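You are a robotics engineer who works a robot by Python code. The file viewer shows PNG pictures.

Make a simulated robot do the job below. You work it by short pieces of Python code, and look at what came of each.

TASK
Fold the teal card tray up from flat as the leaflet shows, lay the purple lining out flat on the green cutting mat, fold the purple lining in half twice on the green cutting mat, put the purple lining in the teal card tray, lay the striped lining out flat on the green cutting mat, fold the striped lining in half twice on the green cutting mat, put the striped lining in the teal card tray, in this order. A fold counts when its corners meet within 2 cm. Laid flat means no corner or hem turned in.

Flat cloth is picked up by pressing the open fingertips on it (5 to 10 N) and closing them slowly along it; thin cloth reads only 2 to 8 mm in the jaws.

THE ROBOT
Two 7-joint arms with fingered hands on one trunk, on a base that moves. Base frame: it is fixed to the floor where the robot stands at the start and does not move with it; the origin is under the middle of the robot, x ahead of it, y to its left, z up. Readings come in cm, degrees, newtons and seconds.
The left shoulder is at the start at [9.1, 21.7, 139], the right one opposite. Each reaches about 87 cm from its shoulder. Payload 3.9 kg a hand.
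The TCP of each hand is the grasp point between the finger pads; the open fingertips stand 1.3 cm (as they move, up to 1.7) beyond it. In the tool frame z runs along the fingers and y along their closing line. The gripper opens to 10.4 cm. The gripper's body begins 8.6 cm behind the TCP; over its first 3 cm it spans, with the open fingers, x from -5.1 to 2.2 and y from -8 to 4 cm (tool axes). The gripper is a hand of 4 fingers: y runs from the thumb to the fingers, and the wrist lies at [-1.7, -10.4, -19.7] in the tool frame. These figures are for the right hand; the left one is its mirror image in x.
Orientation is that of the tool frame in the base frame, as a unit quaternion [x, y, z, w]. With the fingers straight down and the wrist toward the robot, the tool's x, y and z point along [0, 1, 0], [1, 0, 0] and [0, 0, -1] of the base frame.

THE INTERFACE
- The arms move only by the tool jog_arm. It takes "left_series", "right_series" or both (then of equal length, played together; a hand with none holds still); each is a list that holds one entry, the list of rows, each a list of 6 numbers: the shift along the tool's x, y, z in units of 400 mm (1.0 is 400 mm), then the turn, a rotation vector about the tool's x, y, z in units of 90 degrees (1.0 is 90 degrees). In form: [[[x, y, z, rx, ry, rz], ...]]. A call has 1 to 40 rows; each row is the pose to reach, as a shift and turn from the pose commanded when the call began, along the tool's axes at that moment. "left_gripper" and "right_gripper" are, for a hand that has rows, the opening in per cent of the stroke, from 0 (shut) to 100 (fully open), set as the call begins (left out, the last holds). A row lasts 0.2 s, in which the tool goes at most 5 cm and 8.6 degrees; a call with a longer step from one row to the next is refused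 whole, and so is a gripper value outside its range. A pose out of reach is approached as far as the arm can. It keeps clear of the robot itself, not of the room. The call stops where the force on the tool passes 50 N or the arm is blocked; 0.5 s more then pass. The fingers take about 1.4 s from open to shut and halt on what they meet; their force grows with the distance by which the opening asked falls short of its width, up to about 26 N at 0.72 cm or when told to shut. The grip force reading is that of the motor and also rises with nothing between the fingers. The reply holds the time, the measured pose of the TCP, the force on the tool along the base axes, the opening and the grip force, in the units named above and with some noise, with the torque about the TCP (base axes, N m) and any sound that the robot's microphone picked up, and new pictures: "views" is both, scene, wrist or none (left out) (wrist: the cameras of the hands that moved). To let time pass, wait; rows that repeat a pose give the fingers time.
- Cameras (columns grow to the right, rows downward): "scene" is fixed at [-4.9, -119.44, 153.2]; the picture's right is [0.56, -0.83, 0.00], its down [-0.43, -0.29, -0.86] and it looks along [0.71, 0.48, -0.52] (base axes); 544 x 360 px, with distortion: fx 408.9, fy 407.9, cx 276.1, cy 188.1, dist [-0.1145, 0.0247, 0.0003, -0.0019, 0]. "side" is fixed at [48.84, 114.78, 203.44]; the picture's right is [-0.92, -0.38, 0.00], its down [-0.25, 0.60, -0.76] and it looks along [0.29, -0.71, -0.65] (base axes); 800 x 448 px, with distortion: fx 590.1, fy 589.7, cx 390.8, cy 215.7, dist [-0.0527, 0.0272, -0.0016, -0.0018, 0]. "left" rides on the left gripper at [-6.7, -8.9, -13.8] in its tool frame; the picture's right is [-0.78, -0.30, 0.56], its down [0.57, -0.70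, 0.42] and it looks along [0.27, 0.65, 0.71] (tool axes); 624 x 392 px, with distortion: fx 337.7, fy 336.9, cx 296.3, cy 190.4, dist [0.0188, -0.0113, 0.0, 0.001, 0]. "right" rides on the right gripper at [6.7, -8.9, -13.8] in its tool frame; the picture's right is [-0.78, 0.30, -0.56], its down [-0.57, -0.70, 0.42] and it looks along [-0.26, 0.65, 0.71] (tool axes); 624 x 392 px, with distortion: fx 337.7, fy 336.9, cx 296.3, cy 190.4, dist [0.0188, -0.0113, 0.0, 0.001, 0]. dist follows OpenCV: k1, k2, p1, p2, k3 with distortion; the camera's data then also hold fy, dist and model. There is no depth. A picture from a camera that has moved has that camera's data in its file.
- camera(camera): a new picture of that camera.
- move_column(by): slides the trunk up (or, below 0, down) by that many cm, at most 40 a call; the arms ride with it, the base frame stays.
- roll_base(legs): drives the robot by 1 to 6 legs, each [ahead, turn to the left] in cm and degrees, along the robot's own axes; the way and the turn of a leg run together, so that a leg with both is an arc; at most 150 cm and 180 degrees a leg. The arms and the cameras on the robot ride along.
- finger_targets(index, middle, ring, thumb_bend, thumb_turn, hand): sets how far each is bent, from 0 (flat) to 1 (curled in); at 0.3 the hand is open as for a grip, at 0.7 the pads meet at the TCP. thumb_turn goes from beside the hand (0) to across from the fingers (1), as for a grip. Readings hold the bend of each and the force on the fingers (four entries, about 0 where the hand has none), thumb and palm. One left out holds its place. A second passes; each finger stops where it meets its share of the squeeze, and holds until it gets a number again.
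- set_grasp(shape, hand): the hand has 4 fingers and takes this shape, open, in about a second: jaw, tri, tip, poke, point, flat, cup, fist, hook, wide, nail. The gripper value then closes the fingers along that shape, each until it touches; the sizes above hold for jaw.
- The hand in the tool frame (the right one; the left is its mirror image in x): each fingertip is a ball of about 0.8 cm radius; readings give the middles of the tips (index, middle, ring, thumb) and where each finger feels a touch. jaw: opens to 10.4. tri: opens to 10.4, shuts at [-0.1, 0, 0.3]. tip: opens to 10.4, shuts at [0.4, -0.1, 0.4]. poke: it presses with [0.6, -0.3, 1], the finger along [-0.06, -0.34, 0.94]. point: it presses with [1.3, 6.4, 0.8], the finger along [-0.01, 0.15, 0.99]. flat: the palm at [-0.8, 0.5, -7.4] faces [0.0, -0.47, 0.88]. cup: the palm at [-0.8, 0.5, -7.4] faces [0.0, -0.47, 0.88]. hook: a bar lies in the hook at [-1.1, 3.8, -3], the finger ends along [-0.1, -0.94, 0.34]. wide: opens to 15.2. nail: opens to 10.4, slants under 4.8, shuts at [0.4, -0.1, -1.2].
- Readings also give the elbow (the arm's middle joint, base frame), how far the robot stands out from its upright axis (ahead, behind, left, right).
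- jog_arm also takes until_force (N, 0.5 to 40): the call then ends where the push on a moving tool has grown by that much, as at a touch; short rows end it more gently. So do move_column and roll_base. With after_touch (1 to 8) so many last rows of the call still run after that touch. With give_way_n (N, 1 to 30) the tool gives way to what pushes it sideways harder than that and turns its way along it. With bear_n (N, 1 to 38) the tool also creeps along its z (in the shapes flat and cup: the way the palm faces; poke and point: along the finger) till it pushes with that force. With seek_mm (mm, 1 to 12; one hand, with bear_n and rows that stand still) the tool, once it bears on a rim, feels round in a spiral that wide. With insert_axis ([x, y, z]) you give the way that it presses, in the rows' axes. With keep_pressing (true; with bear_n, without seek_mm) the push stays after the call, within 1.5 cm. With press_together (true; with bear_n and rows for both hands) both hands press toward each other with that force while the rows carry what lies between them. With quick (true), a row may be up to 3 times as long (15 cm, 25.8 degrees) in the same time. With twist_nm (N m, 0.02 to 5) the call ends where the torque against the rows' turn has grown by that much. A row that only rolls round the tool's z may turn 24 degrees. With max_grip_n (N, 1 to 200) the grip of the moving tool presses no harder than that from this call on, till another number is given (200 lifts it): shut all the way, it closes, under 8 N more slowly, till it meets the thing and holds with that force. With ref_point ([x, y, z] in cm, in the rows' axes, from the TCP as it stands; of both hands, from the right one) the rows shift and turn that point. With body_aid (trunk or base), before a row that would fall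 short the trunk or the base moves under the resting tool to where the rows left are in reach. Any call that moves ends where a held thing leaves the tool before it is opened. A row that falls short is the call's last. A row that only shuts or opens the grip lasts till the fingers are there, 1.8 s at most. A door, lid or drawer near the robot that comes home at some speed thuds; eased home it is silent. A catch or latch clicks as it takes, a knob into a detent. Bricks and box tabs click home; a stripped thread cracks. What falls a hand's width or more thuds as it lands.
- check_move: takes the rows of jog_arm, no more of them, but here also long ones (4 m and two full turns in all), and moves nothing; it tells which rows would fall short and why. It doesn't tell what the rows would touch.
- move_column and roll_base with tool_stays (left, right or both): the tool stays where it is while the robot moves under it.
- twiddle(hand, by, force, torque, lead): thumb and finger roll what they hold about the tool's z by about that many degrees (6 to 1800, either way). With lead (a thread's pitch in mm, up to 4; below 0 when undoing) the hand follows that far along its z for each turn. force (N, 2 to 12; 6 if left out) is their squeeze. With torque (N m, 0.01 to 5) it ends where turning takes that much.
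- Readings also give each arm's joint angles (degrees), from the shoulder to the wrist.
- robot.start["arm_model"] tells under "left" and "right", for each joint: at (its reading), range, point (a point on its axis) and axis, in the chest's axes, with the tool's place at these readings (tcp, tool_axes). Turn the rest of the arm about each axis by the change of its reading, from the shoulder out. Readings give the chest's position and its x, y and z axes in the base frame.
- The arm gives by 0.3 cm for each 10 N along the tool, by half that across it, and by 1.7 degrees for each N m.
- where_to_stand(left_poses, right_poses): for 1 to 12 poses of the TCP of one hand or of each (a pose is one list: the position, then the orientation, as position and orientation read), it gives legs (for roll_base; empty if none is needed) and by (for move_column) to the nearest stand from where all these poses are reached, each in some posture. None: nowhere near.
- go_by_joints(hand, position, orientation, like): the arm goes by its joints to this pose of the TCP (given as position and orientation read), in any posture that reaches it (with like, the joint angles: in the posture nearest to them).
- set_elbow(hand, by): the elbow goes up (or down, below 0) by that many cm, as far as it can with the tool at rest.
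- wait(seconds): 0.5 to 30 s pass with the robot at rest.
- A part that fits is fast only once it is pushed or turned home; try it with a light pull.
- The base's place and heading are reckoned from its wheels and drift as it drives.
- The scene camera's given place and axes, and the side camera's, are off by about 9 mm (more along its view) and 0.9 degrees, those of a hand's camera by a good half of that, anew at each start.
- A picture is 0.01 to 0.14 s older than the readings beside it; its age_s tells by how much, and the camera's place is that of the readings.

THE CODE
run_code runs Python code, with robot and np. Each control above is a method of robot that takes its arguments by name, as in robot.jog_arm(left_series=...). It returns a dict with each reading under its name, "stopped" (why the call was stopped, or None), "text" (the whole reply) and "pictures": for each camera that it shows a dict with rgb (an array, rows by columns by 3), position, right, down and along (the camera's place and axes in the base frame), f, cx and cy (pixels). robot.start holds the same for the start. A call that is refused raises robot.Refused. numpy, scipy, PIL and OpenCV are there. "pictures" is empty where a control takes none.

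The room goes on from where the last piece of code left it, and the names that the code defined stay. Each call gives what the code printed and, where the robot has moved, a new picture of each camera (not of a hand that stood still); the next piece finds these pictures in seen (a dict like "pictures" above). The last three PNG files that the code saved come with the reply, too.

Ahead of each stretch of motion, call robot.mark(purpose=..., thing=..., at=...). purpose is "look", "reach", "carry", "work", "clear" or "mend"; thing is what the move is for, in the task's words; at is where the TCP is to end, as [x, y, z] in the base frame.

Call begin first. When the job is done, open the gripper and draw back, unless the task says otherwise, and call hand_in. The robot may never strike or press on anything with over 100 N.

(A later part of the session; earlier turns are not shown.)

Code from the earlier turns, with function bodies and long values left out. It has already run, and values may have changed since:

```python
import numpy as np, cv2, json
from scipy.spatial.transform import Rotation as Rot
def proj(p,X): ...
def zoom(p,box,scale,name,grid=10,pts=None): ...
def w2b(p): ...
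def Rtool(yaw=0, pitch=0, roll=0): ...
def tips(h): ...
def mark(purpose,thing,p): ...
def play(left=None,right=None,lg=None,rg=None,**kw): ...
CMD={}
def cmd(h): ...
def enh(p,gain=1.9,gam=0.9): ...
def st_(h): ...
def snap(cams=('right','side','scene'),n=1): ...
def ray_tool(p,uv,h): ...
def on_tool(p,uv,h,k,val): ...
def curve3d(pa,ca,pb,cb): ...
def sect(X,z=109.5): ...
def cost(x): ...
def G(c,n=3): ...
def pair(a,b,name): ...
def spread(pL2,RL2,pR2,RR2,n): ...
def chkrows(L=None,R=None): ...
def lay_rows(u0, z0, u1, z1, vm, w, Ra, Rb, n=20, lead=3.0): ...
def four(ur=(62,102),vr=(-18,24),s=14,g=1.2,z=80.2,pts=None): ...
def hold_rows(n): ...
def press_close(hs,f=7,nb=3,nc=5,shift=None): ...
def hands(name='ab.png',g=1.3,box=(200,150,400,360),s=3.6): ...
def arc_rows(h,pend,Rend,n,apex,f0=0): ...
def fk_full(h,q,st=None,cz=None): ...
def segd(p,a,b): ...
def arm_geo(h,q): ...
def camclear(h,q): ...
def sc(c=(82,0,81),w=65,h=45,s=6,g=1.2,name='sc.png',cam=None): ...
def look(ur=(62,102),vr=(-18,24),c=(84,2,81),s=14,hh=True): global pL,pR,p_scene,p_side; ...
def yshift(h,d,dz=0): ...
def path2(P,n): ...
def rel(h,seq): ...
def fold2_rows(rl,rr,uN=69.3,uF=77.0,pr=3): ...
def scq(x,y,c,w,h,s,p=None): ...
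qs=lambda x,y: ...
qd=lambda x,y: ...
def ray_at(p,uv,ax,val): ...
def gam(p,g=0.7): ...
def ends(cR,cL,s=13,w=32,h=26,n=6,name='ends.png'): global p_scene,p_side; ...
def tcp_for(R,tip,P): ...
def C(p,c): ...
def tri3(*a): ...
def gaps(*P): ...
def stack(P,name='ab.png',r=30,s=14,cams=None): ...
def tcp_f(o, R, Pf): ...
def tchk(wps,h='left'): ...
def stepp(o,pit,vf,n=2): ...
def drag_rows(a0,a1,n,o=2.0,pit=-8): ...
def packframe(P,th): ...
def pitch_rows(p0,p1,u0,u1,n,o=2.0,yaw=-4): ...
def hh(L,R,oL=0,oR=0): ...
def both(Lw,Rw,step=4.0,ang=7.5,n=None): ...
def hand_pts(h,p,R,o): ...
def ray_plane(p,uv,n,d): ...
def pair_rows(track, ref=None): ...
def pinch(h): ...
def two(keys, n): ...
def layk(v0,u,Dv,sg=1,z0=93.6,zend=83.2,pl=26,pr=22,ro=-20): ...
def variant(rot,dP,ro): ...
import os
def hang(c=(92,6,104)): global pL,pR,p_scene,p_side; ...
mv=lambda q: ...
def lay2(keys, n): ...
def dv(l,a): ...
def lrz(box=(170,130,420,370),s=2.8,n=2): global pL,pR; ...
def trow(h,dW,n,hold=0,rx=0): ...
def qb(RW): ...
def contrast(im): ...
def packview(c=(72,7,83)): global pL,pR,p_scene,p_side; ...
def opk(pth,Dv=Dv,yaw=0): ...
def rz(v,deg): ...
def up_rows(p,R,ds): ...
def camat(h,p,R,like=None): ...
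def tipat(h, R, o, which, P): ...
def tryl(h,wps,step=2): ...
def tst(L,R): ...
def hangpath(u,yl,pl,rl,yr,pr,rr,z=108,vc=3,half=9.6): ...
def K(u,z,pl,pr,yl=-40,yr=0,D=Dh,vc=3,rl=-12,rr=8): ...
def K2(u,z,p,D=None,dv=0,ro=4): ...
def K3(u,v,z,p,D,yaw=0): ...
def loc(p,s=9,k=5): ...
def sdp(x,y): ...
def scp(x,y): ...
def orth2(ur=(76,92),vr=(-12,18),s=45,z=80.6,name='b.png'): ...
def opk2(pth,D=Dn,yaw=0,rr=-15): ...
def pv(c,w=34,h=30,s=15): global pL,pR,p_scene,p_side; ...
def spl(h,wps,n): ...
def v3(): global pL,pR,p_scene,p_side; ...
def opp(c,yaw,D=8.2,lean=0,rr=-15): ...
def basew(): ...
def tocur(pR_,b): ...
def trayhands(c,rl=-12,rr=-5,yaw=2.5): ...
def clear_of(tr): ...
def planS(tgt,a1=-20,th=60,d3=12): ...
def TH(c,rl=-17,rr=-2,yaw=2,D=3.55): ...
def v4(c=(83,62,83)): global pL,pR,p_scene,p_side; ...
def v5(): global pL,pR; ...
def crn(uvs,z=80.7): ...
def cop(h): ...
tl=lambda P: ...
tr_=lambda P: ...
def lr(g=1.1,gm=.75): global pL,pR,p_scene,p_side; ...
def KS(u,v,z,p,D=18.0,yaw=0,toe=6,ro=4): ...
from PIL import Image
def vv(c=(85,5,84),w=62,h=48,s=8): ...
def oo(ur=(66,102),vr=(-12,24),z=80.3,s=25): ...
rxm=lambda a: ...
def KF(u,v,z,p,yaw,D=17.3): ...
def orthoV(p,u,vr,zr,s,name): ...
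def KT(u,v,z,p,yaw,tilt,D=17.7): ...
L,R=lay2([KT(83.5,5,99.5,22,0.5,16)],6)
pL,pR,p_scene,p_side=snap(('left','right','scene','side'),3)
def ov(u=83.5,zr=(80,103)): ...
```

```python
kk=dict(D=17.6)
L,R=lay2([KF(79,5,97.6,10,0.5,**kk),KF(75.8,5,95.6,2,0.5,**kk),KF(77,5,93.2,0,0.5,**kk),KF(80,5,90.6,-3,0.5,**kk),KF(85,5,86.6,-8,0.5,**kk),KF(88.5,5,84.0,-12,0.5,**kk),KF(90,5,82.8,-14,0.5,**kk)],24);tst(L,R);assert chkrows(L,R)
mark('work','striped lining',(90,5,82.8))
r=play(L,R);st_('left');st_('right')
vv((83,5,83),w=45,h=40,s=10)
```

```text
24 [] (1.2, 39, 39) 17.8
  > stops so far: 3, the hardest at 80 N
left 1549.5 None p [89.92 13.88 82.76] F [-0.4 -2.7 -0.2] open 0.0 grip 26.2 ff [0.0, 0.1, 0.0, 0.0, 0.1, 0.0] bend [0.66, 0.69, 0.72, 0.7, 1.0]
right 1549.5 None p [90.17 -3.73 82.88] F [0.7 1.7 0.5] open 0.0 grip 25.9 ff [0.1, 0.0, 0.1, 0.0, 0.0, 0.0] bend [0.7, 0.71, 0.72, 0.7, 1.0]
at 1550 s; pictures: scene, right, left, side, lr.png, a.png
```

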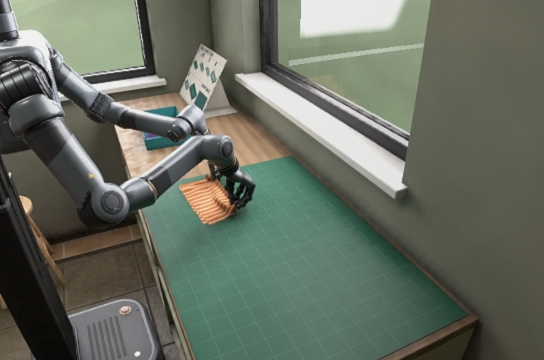

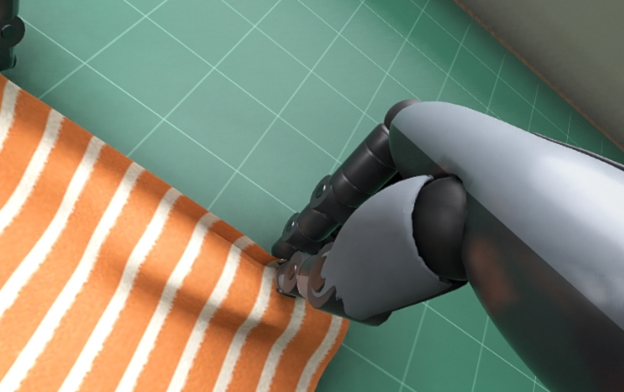

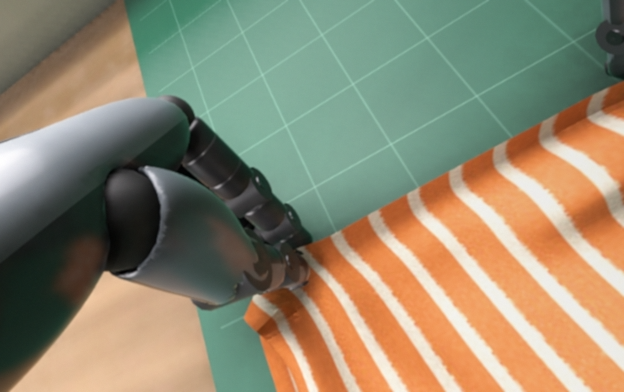

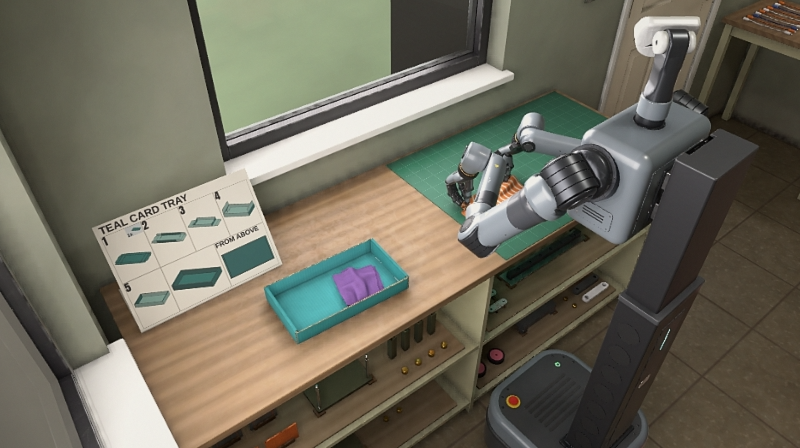

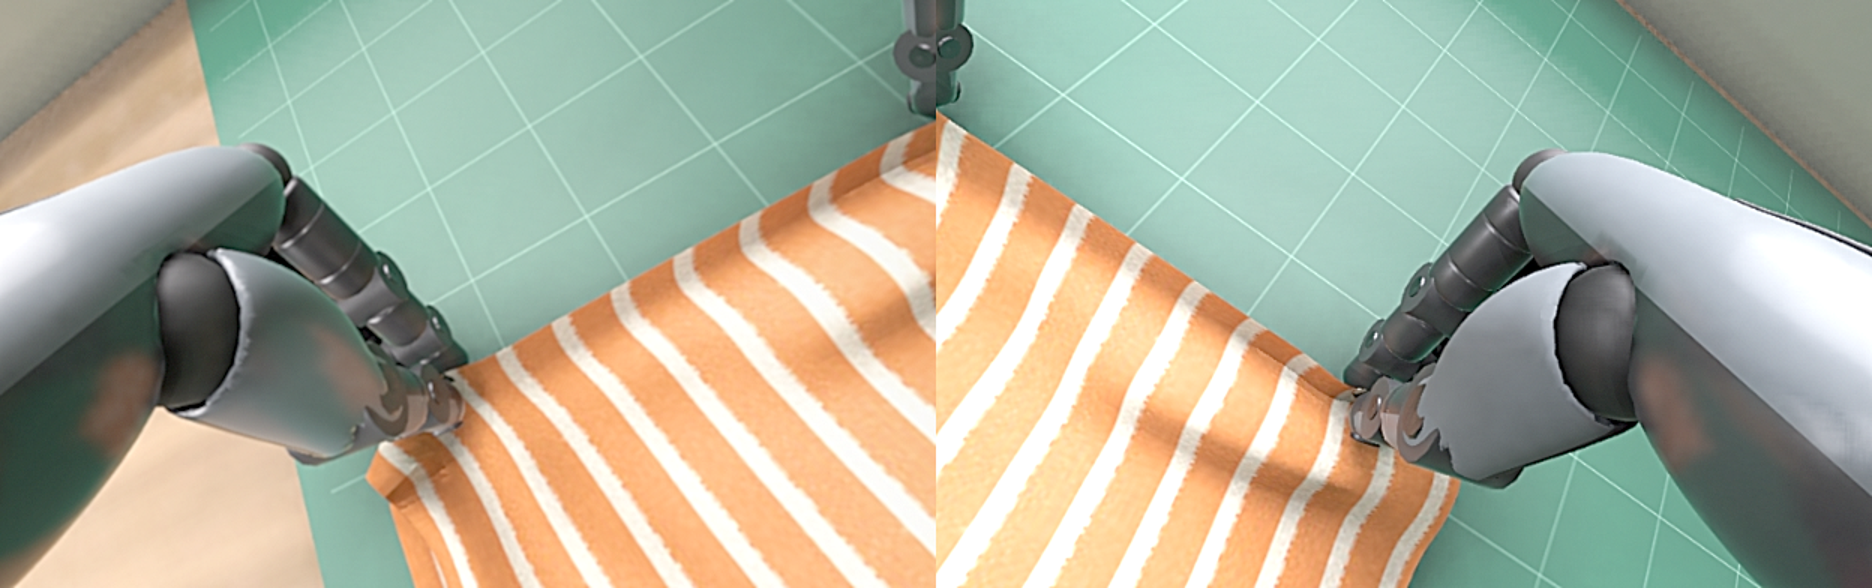

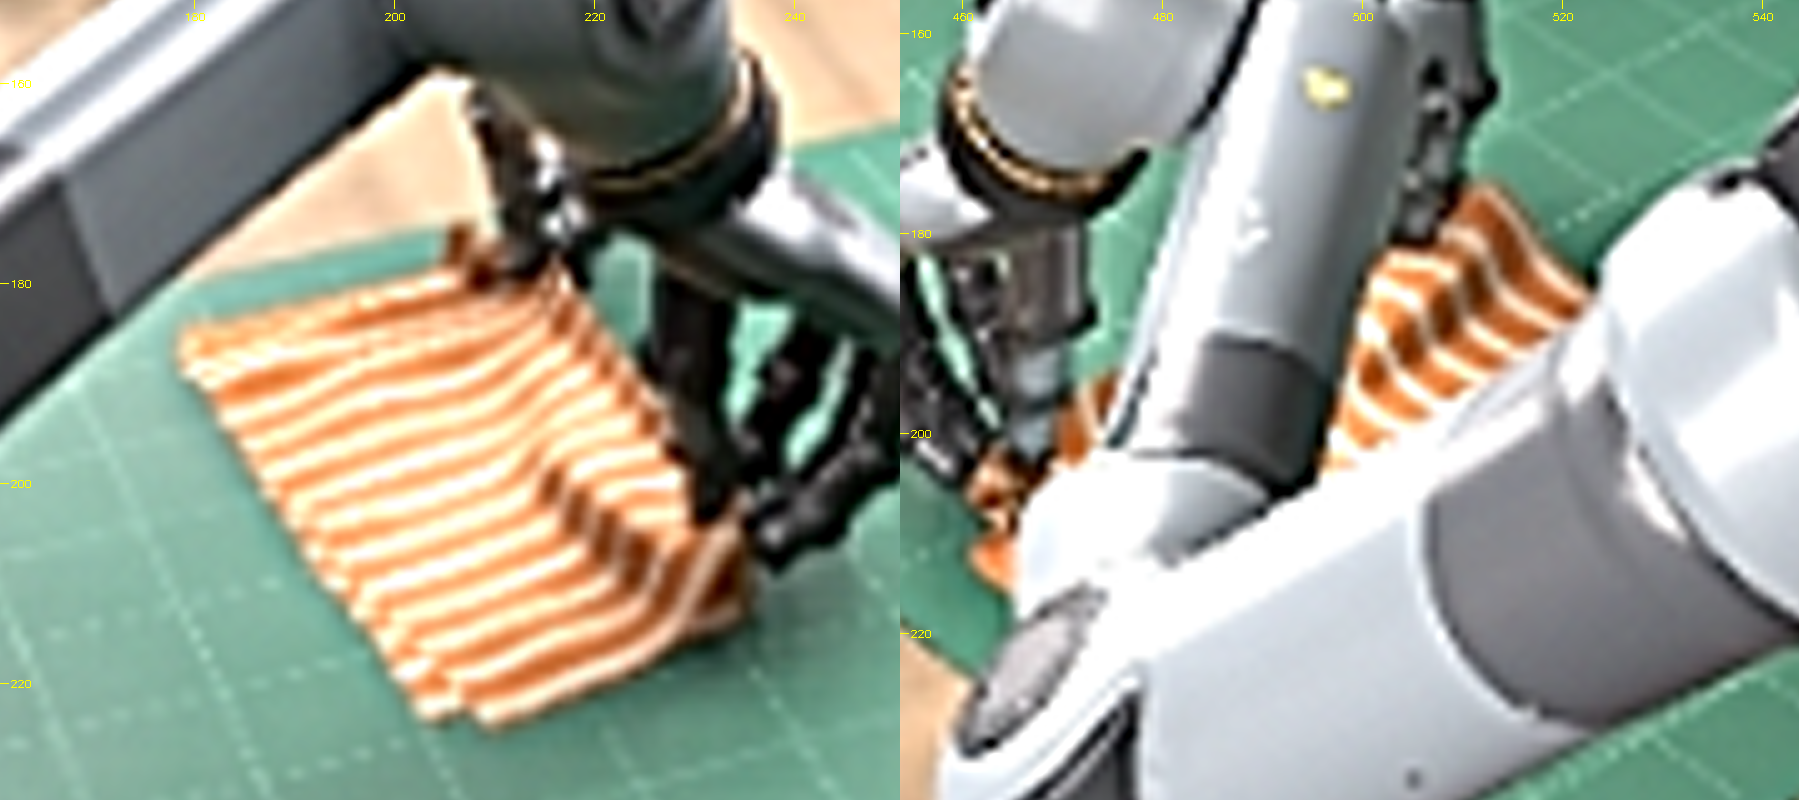

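```python
L1,R1=lay2([KF(92.6,5,82.8,-14,0.5,**kk)],4)
CMDs=dict(CMD);CMD['left'],CMD['right']=L1[-1],R1[-1]
L2,R2=lay2([KF(92.8,5,85.5,-12,0.5,D=18),KF(87,5,90,-5,0.5,D=19),KF(80,5,91,2,0.5,D=20)],11)
CMD.update(CMDs)
L,R=L1+L2,R1+R2;tst(L,R);assert chkrows(L,R)
mark('clear','striped lining',(80,5,91))
r=play(L,R,30,30);print(r['stopped'])
vv((84,5,82),w=45,h=40,s=10);oo((73,96),(-11,21),80.4,29)
```

```text
15 [] (1.2, 39, 39) 20.0
  > stops so far: 3, the hardest at 80 N
None
at 1553 s; pictures: scene, right, left, side, lr.png, a.png, o.png
```

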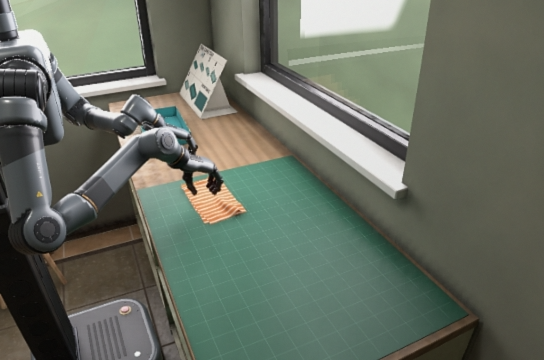

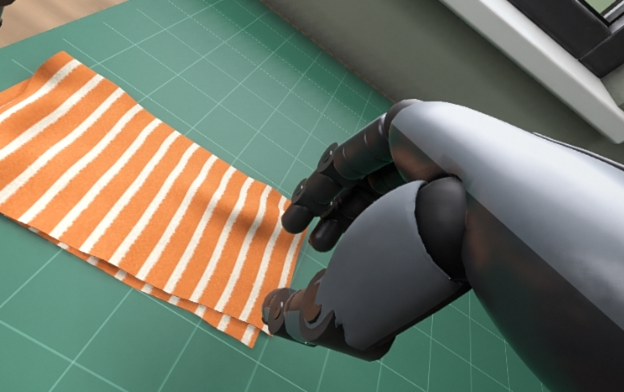

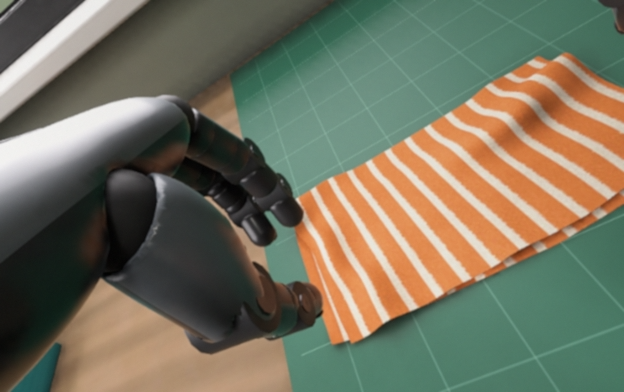

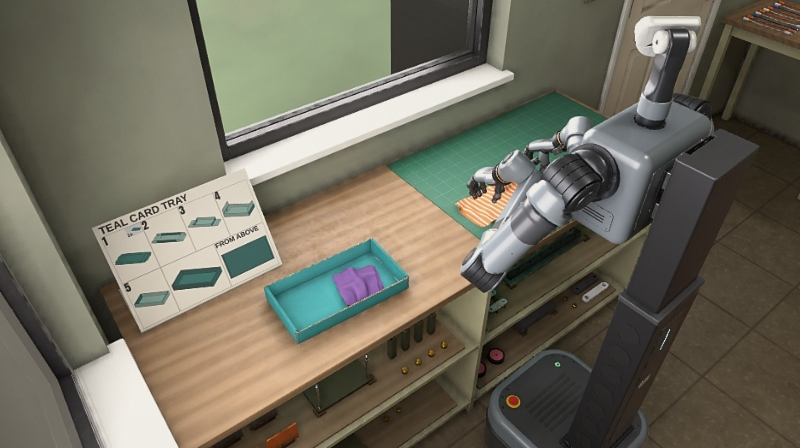

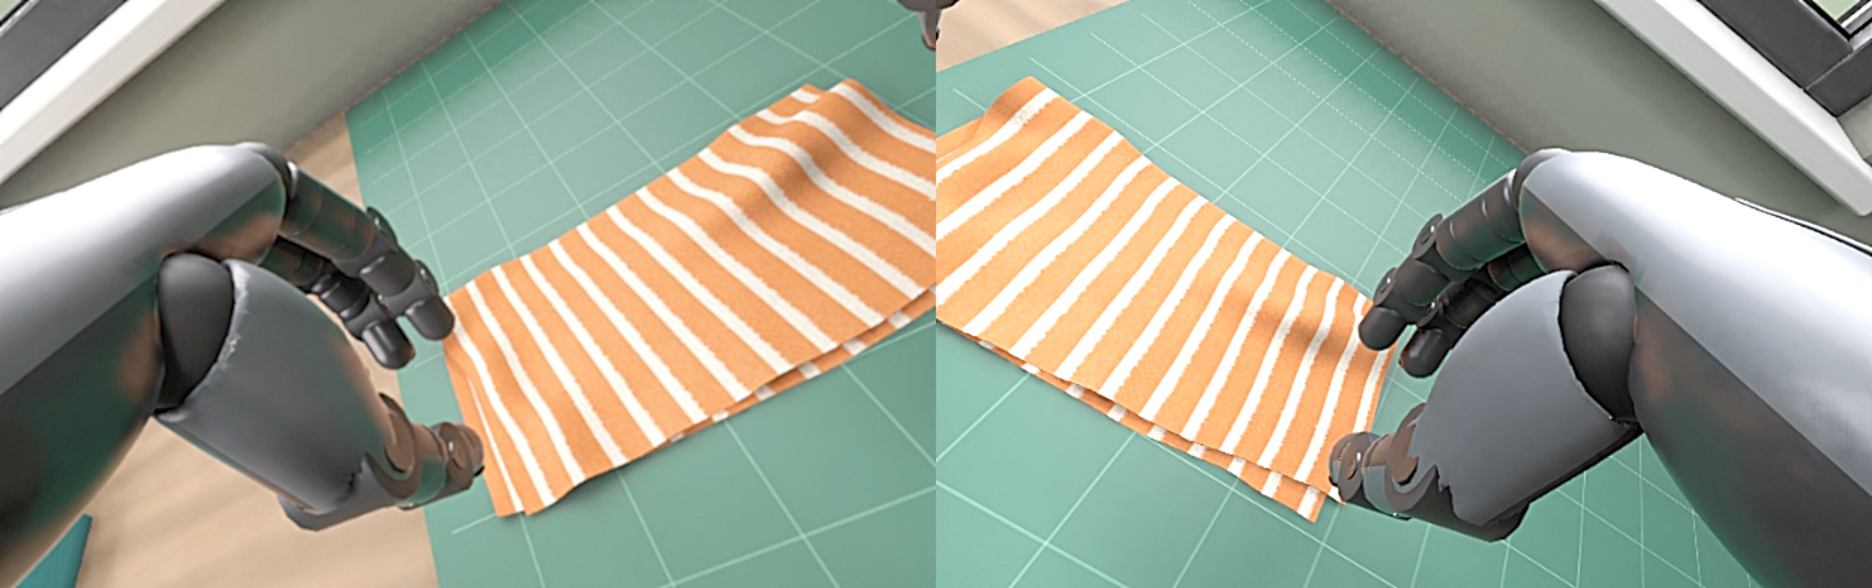

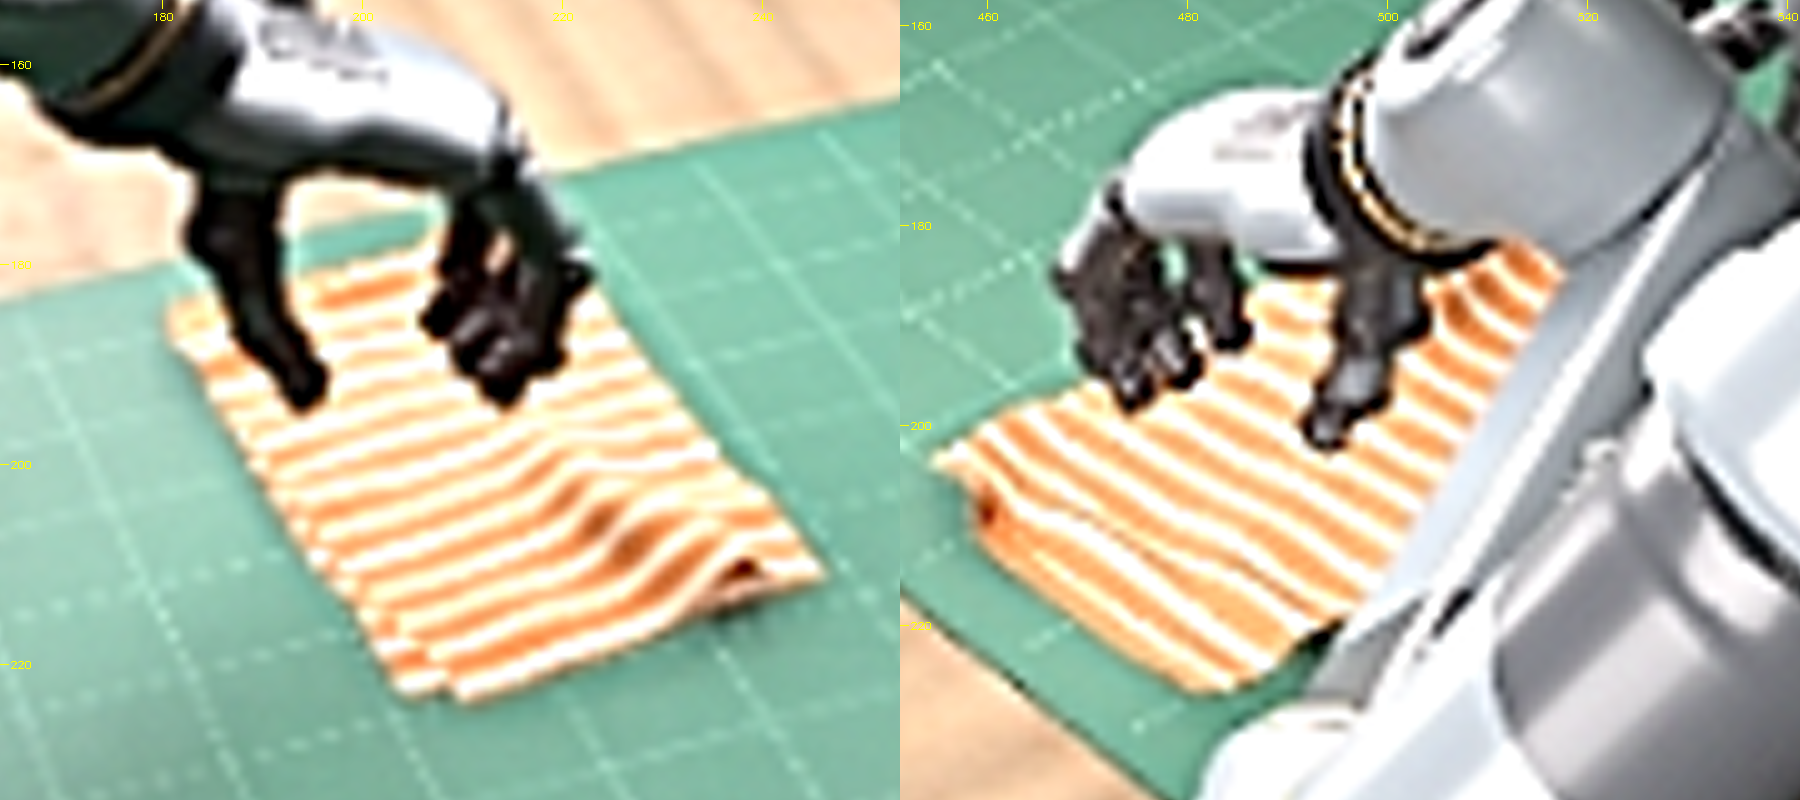

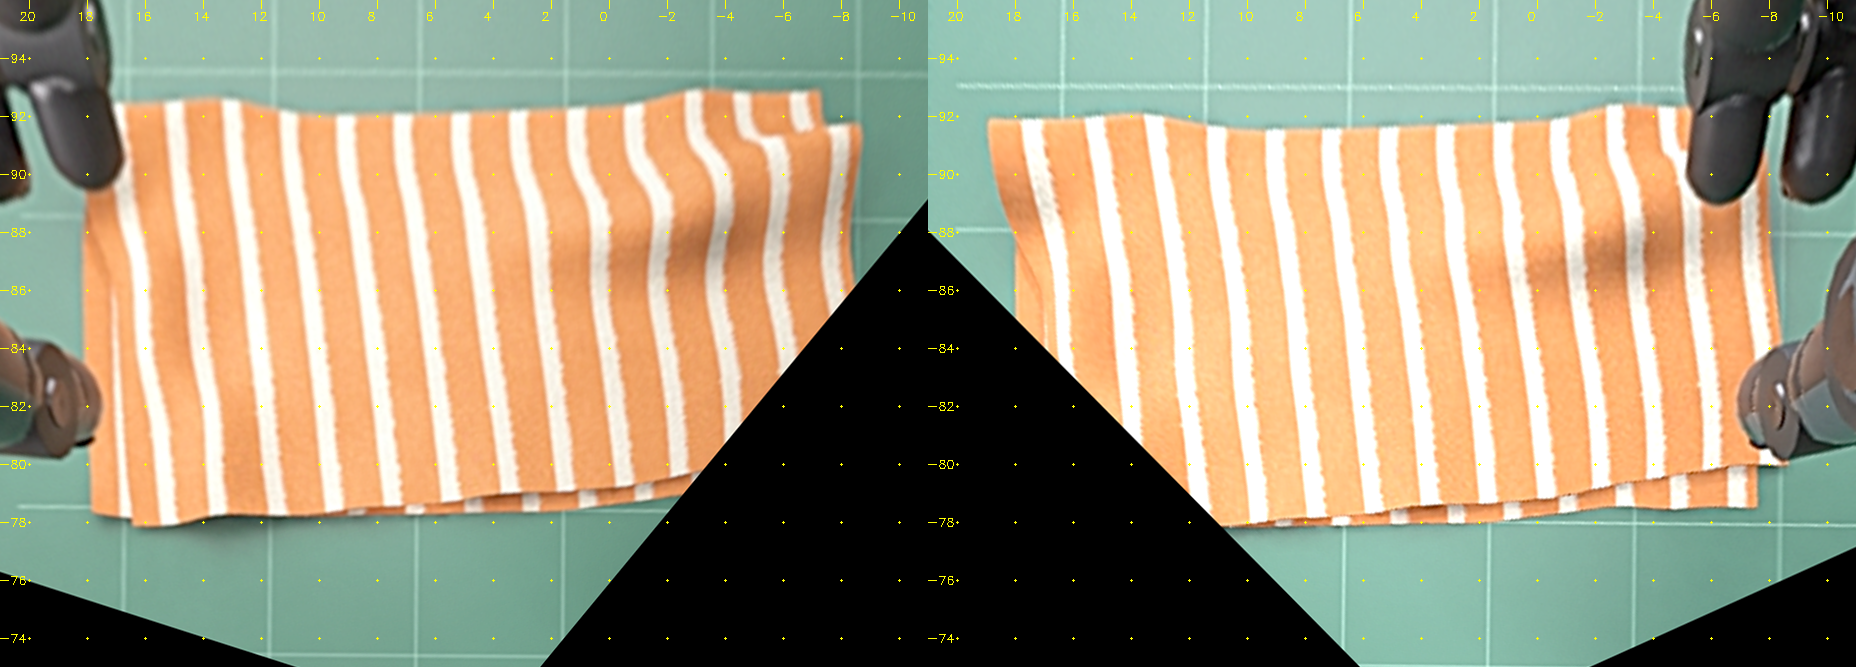

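```python
Rl=Rtool(-22,-14,-6);Rr=Rtool(22,18,4)
pl=tipat('left',Rl,30,'middle',(90.9,4.0,81.9));pr=tipat('right',Rr,30,'thumb',(80.55,-8.15,81.8));print(pl,pr)
L=spl('left',[(pl+(-1.5,2,3.5),Rl),(pl,Rl)],11);R=spl('right',[(pr+(0,0,3),Rr),(pr,Rr)],11)
tst(L,R);print([x[0] for x in hh(L,R,3,3)]);assert chkrows(L,R) and min(hh(L,R,3,3))[0]>1
mark('reach','striped lining',pr)
r=play(L,R,30,30)
print(r['stopped']);print(tips('left'));print(tips('right'))
pL,pR,p_scene,p_side=snap(('left','right','scene','side'),6)
def zz(bl=(200,130,440,392),br=(160,170,360,392),sl=3.6,sr=4.2,ptsL=None,ptsR=None):
    f=lambda p,q:None if q is None else [np.ravel(proj(p,w2b(list(a)))) for a in q]
    zoom(gam(enh(pL,1.3),.8),bl,sl,'a_.png',20,f(pL,ptsL));zoom(gam(enh(pR,1.5),.75),br,sr,'b_.png',20,f(pR,ptsR));pair('a_.png','b_.png','hb.png');os.remove('a_.png');os.remove('b_.png')
zz(ptsL=[(*t[:2],80.5) for t in tips('left')],ptsR=[(*tips('right')[3][:2],80.3)])
oo((73,96),(-13,19),80.35,29)
```

```text
[88.49771847  3.83579071 82.96849368] [82.56613642 -7.35423671 82.76646505]
11 [] (3.8, 38, 38) 19.3
[3.8, 4.0, 4.6, 5.4, 6.6, 7.9, 8.7, 8.1, 7.3, 6.7, 6.3]
  > stops so far: 3, the hardest at 80 N
None
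[[90.1598441   2.24527435 82.12479095]
 [90.86936425  4.07956678 81.790946  ]
 [91.69258279  6.13011625 82.07879677]
 [86.15786488  4.87360182 83.25206955]]
[[84.25653314 -5.78803628 83.28038771]
 [85.13965402 -7.52218736 83.24273729]
 [85.95472539 -9.56807009 83.33772411]
 [80.45120669 -8.26033204 81.77897362]]
at 1556 s; pictures: scene, right, left, side, hb.png, o.png
```

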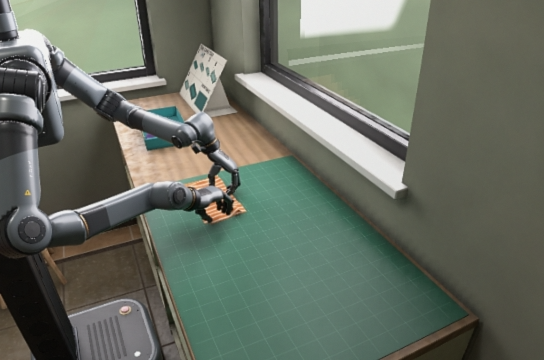

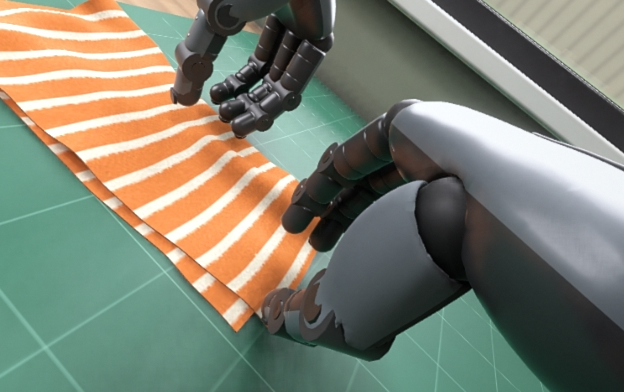

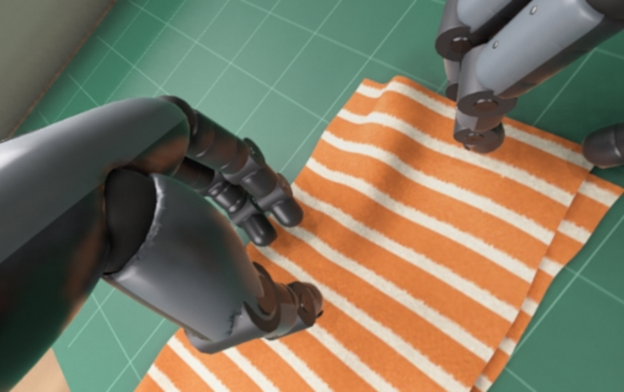

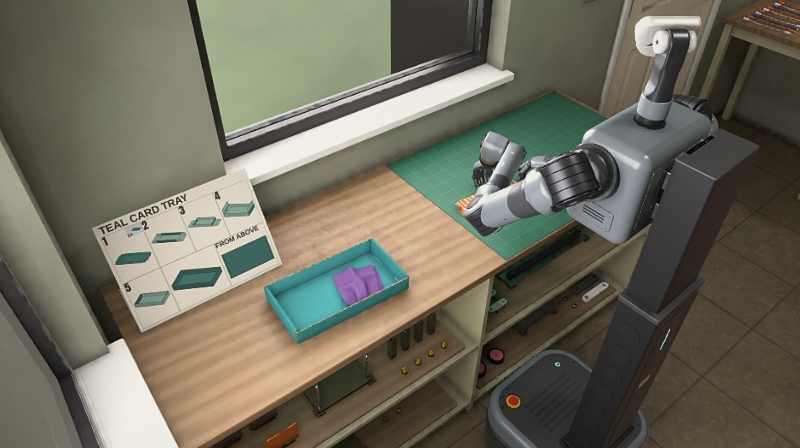

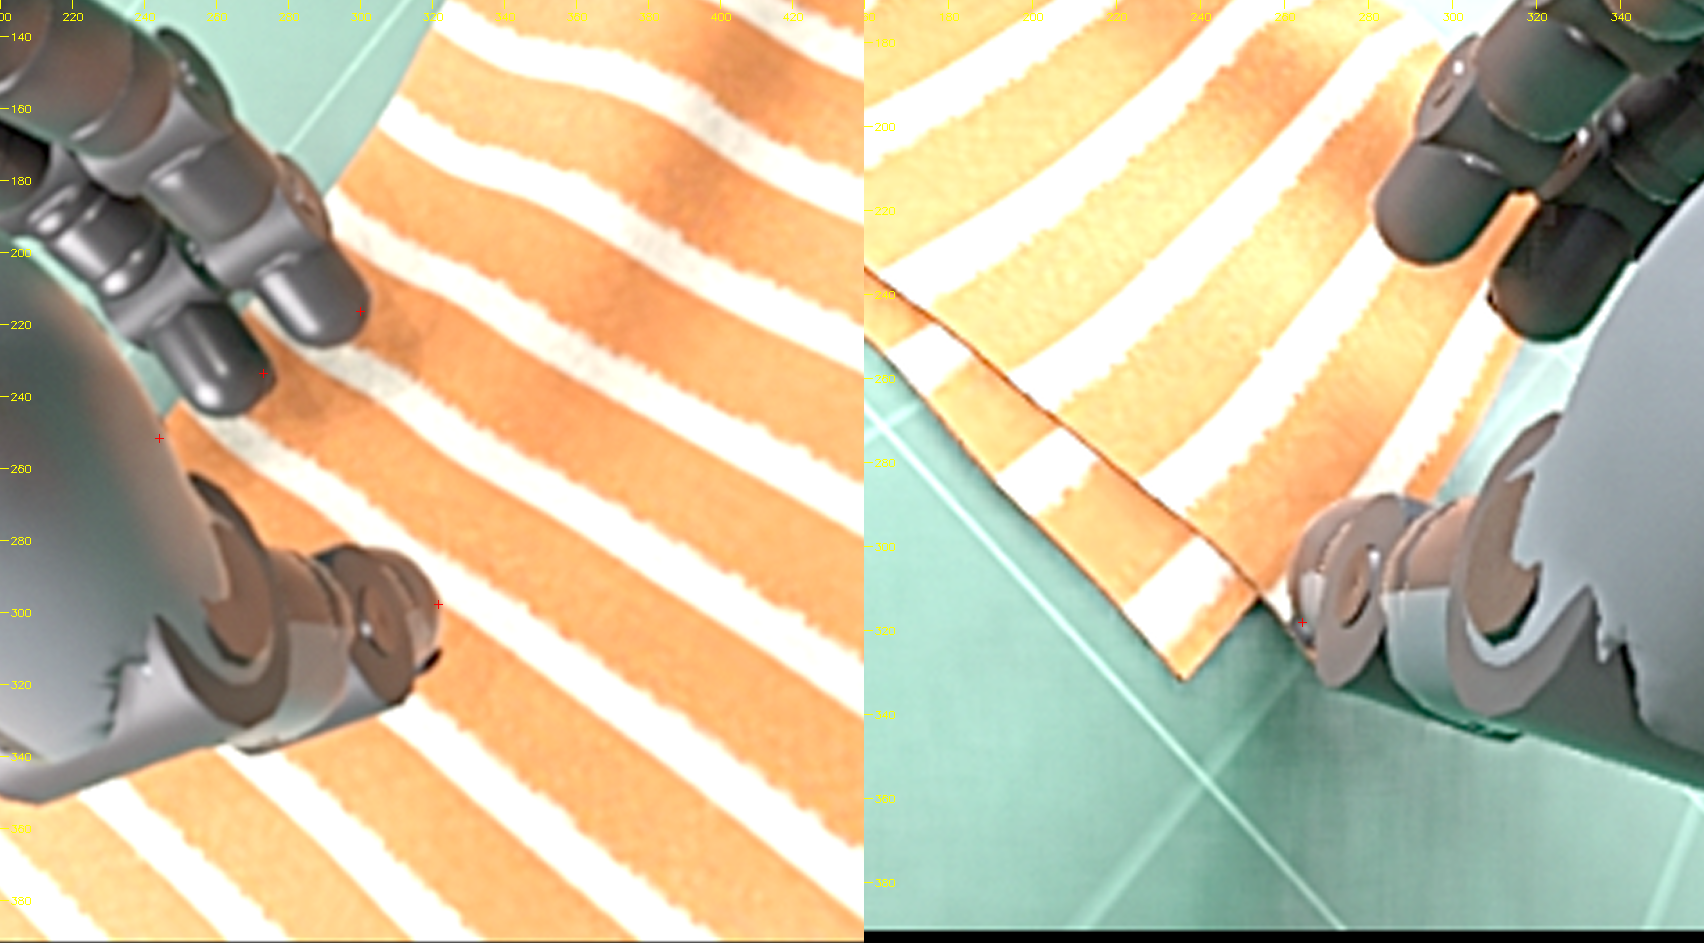

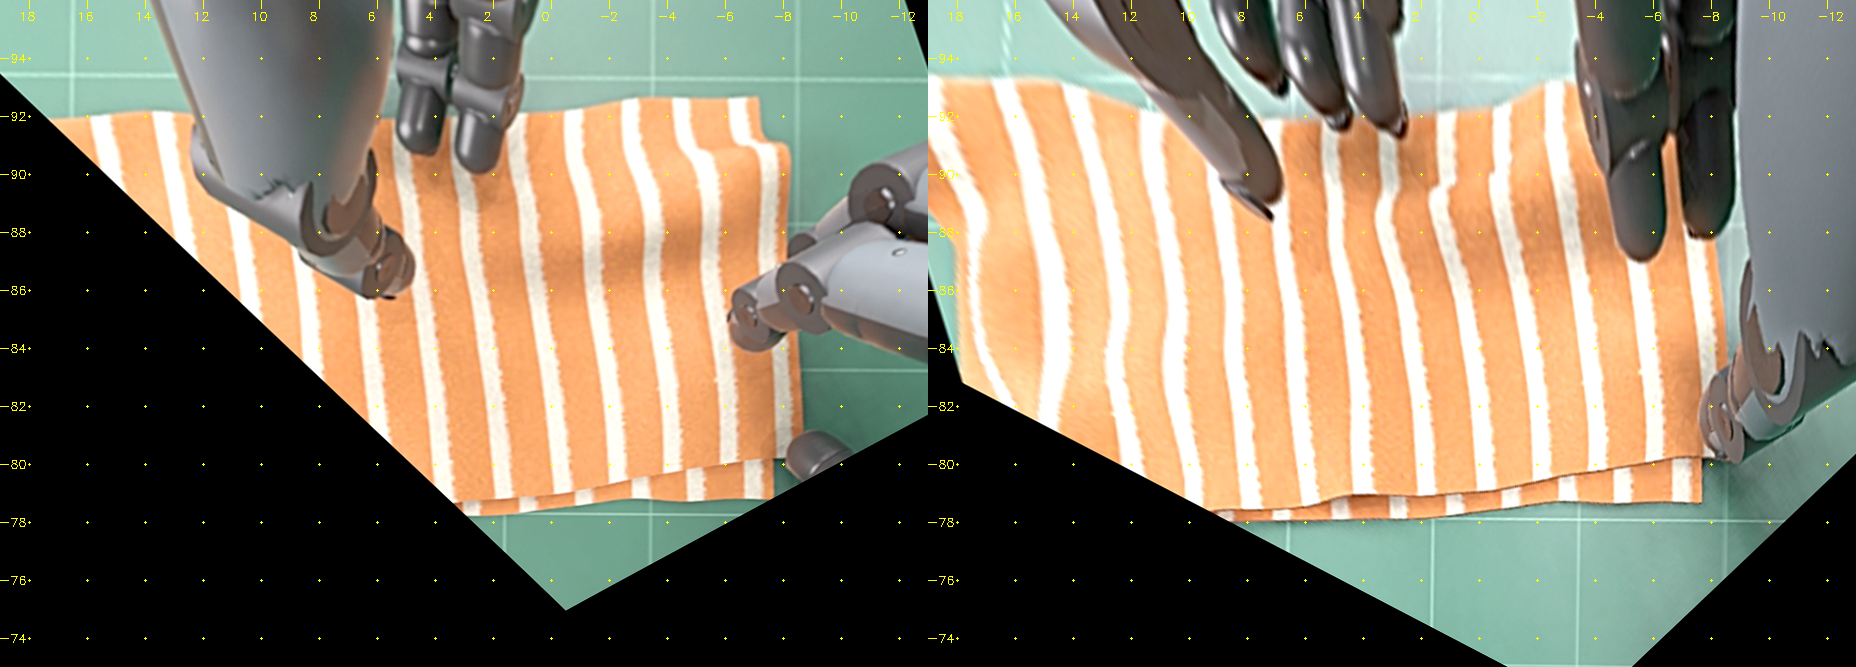

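```python
mark('work','striped lining',(81.3,-6.3,82.3))
pl,RL=cmd('left');pr,RR=cmd('right')
L=[(pl+np.array((0,0,-0.4))*k/2,RL) for k in (1,2)];R=[(pr+np.array((0.35,0.05,-0.42))*k/2,RR) for k in (1,2)]
r=play(L,R)
pl,RL=cmd('left');pr,RR=cmd('right')
path=[(0,0)]*3+[(-0.3,0.05),(-0.6,0.15),(-0.9,0.3),(-1.2,0.5),(-1.45,0.75),(-1.6,1.0),(-1.6,1.0)]
L=[(pl,RL)]*len(path);R=[(pr+np.array((a,b,0)),RR) for a,b in path]
r=play(L,R,bear_n=4);CMD['left']=CMD['right']=None
print(r['stopped'],tips('left')[1],tips('right')[3],cop('left'),cop('right'))
pL,pR,p_scene,p_side=snap(('left','right','scene','side'),4)
oo((73,96),(-13,19),80.35,29);sc((84,5,82),w=45,h=40,s=10,g=1.1)
```

```text
> stops so far: 3, the hardest at 80 N
  > stops so far: 3, the hardest at 80 N
None [90.73366998  4.08924921 81.21450963] [79.35589468 -6.98775548 81.30478435] (array([ 0.1, -0.3,  4.6]), array([1.6, 0.7])) (array([ 2.3, -0.2,  5.4]), array([-1.7, -1.2]))
at 1559 s; pictures: scene, right, left, side, o.png, sc.png
```

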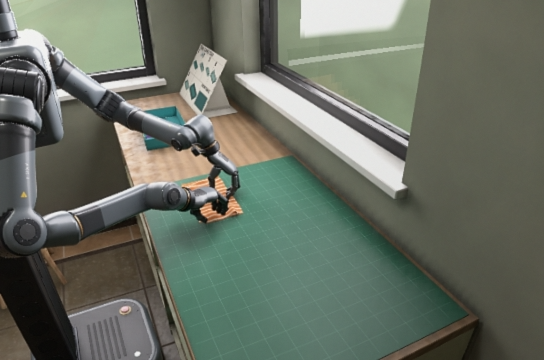

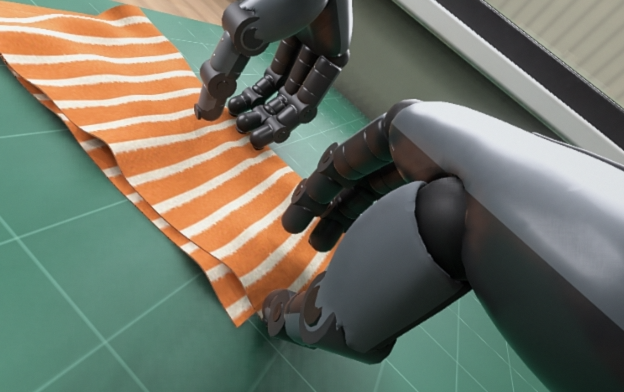

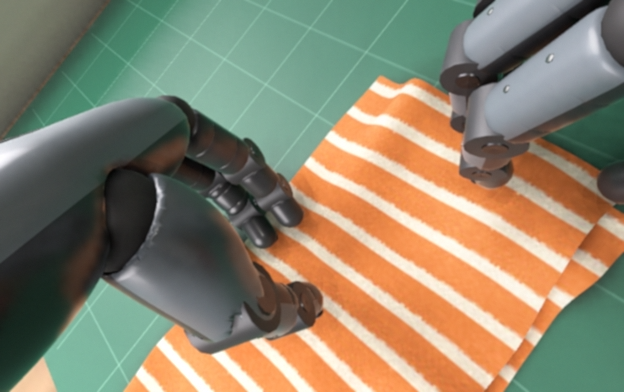

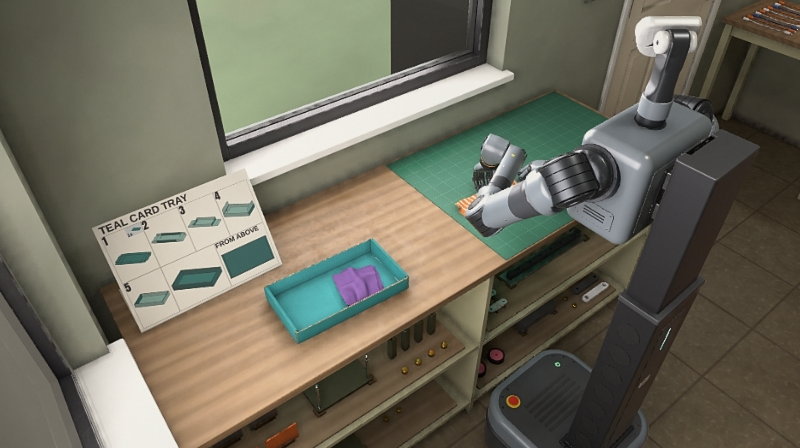

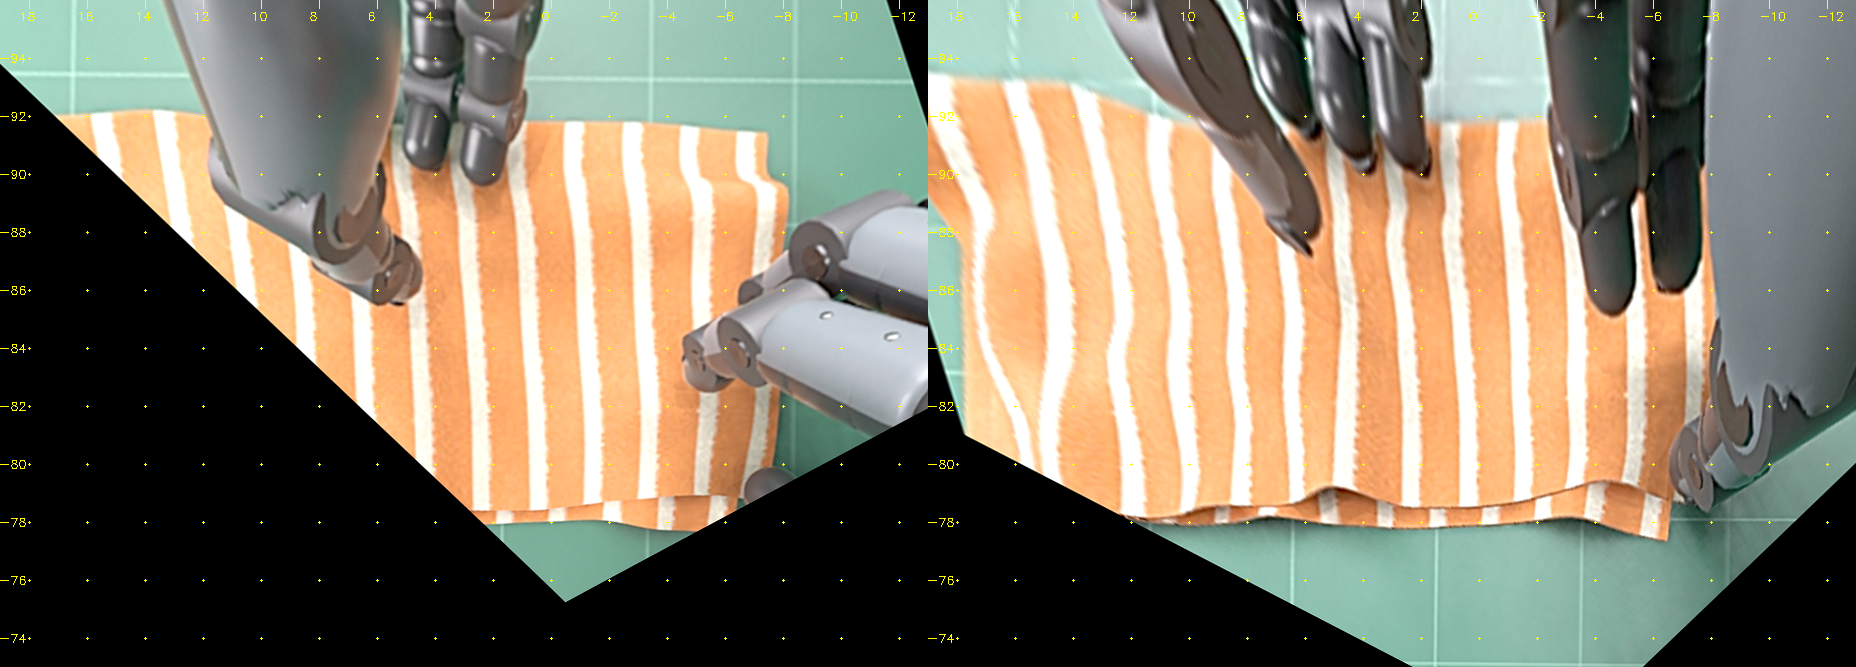

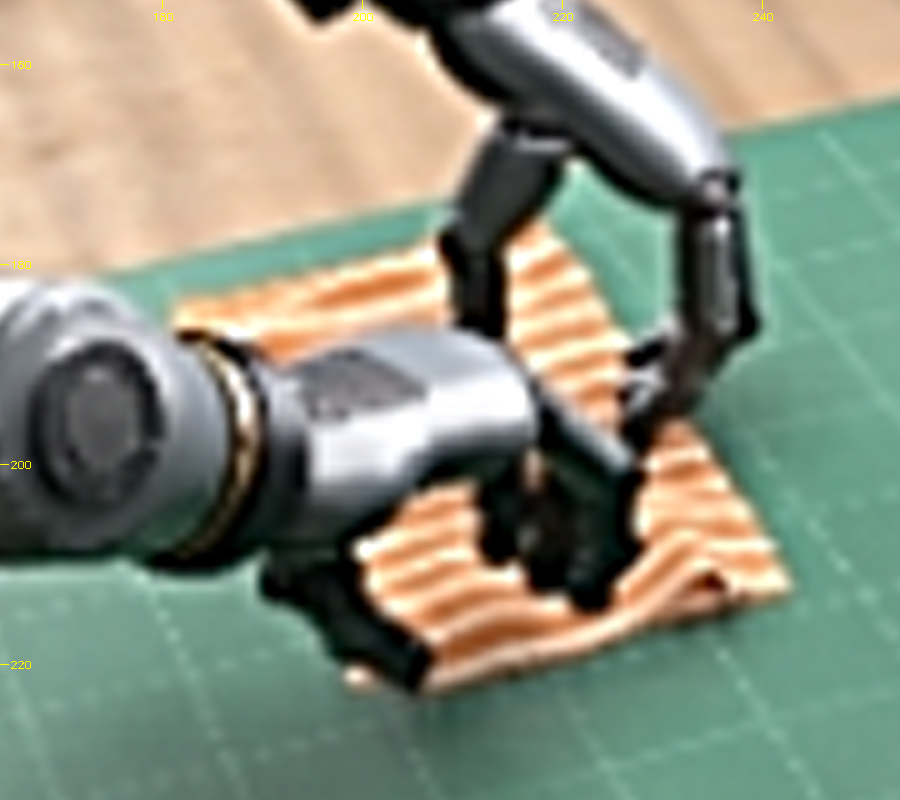

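```python
pl,RL=cmd('left');pr,RR=cmd('right')
Rl=Rtool(-72,15,0)
p2=tipat('left',Rl,30,'thumb',(90.6,-5.7,81.9));print(p2)
L=spl('left',[(pl+(0.4,0,1.8),RL),((91.8,-2,86),Rtool(-55,4,-2)),(p2+(0,0,1.6),Rl),(p2,Rl)],13);R=[(pr,RR)]*len(L)
print([x[0] for x in hh(L,R,3,3)]);assert chkrows(L) and min(hh(L,R,3,3))[0]>1
mark('mend','striped lining',p2)
r=play(L)
print(r['stopped']);print(tips('left'));print(cop('right'))
pL,pR,p_scene,p_side=snap(('left','right','scene','side'),4)
zz(bl=(200,130,480,392),ptsL=[(*tips('left')[3][:2],80.5)]);sc((86,-4,82),w=35,h=30,s=13,g=1.1)
oo((73,96),(-13,19),80.35,29)
```

```text
[91.28443562 -7.80647624 82.7522944 ]
[6.3, 7.0, 7.5, 7.8, 7.7, 7.3, 6.8, 6.3, 5.4, 4.5, 4.0, 4.0, 3.4]
  > stops so far: 3, the hardest at 80 N
None
[[ 91.08570208 -10.36900724  82.93263588]
 [ 92.93449999  -9.81302476  82.84247062]
 [ 95.00234621  -8.96249347  83.28621439]
 [ 90.52587357  -5.68245773  81.74181865]]
(array([ 0.9, -1.6,  6.2]), array([-1.7, -1.2]))
at 1562 s; pictures: scene, left, side, hb.png, sc.png, o.png
```

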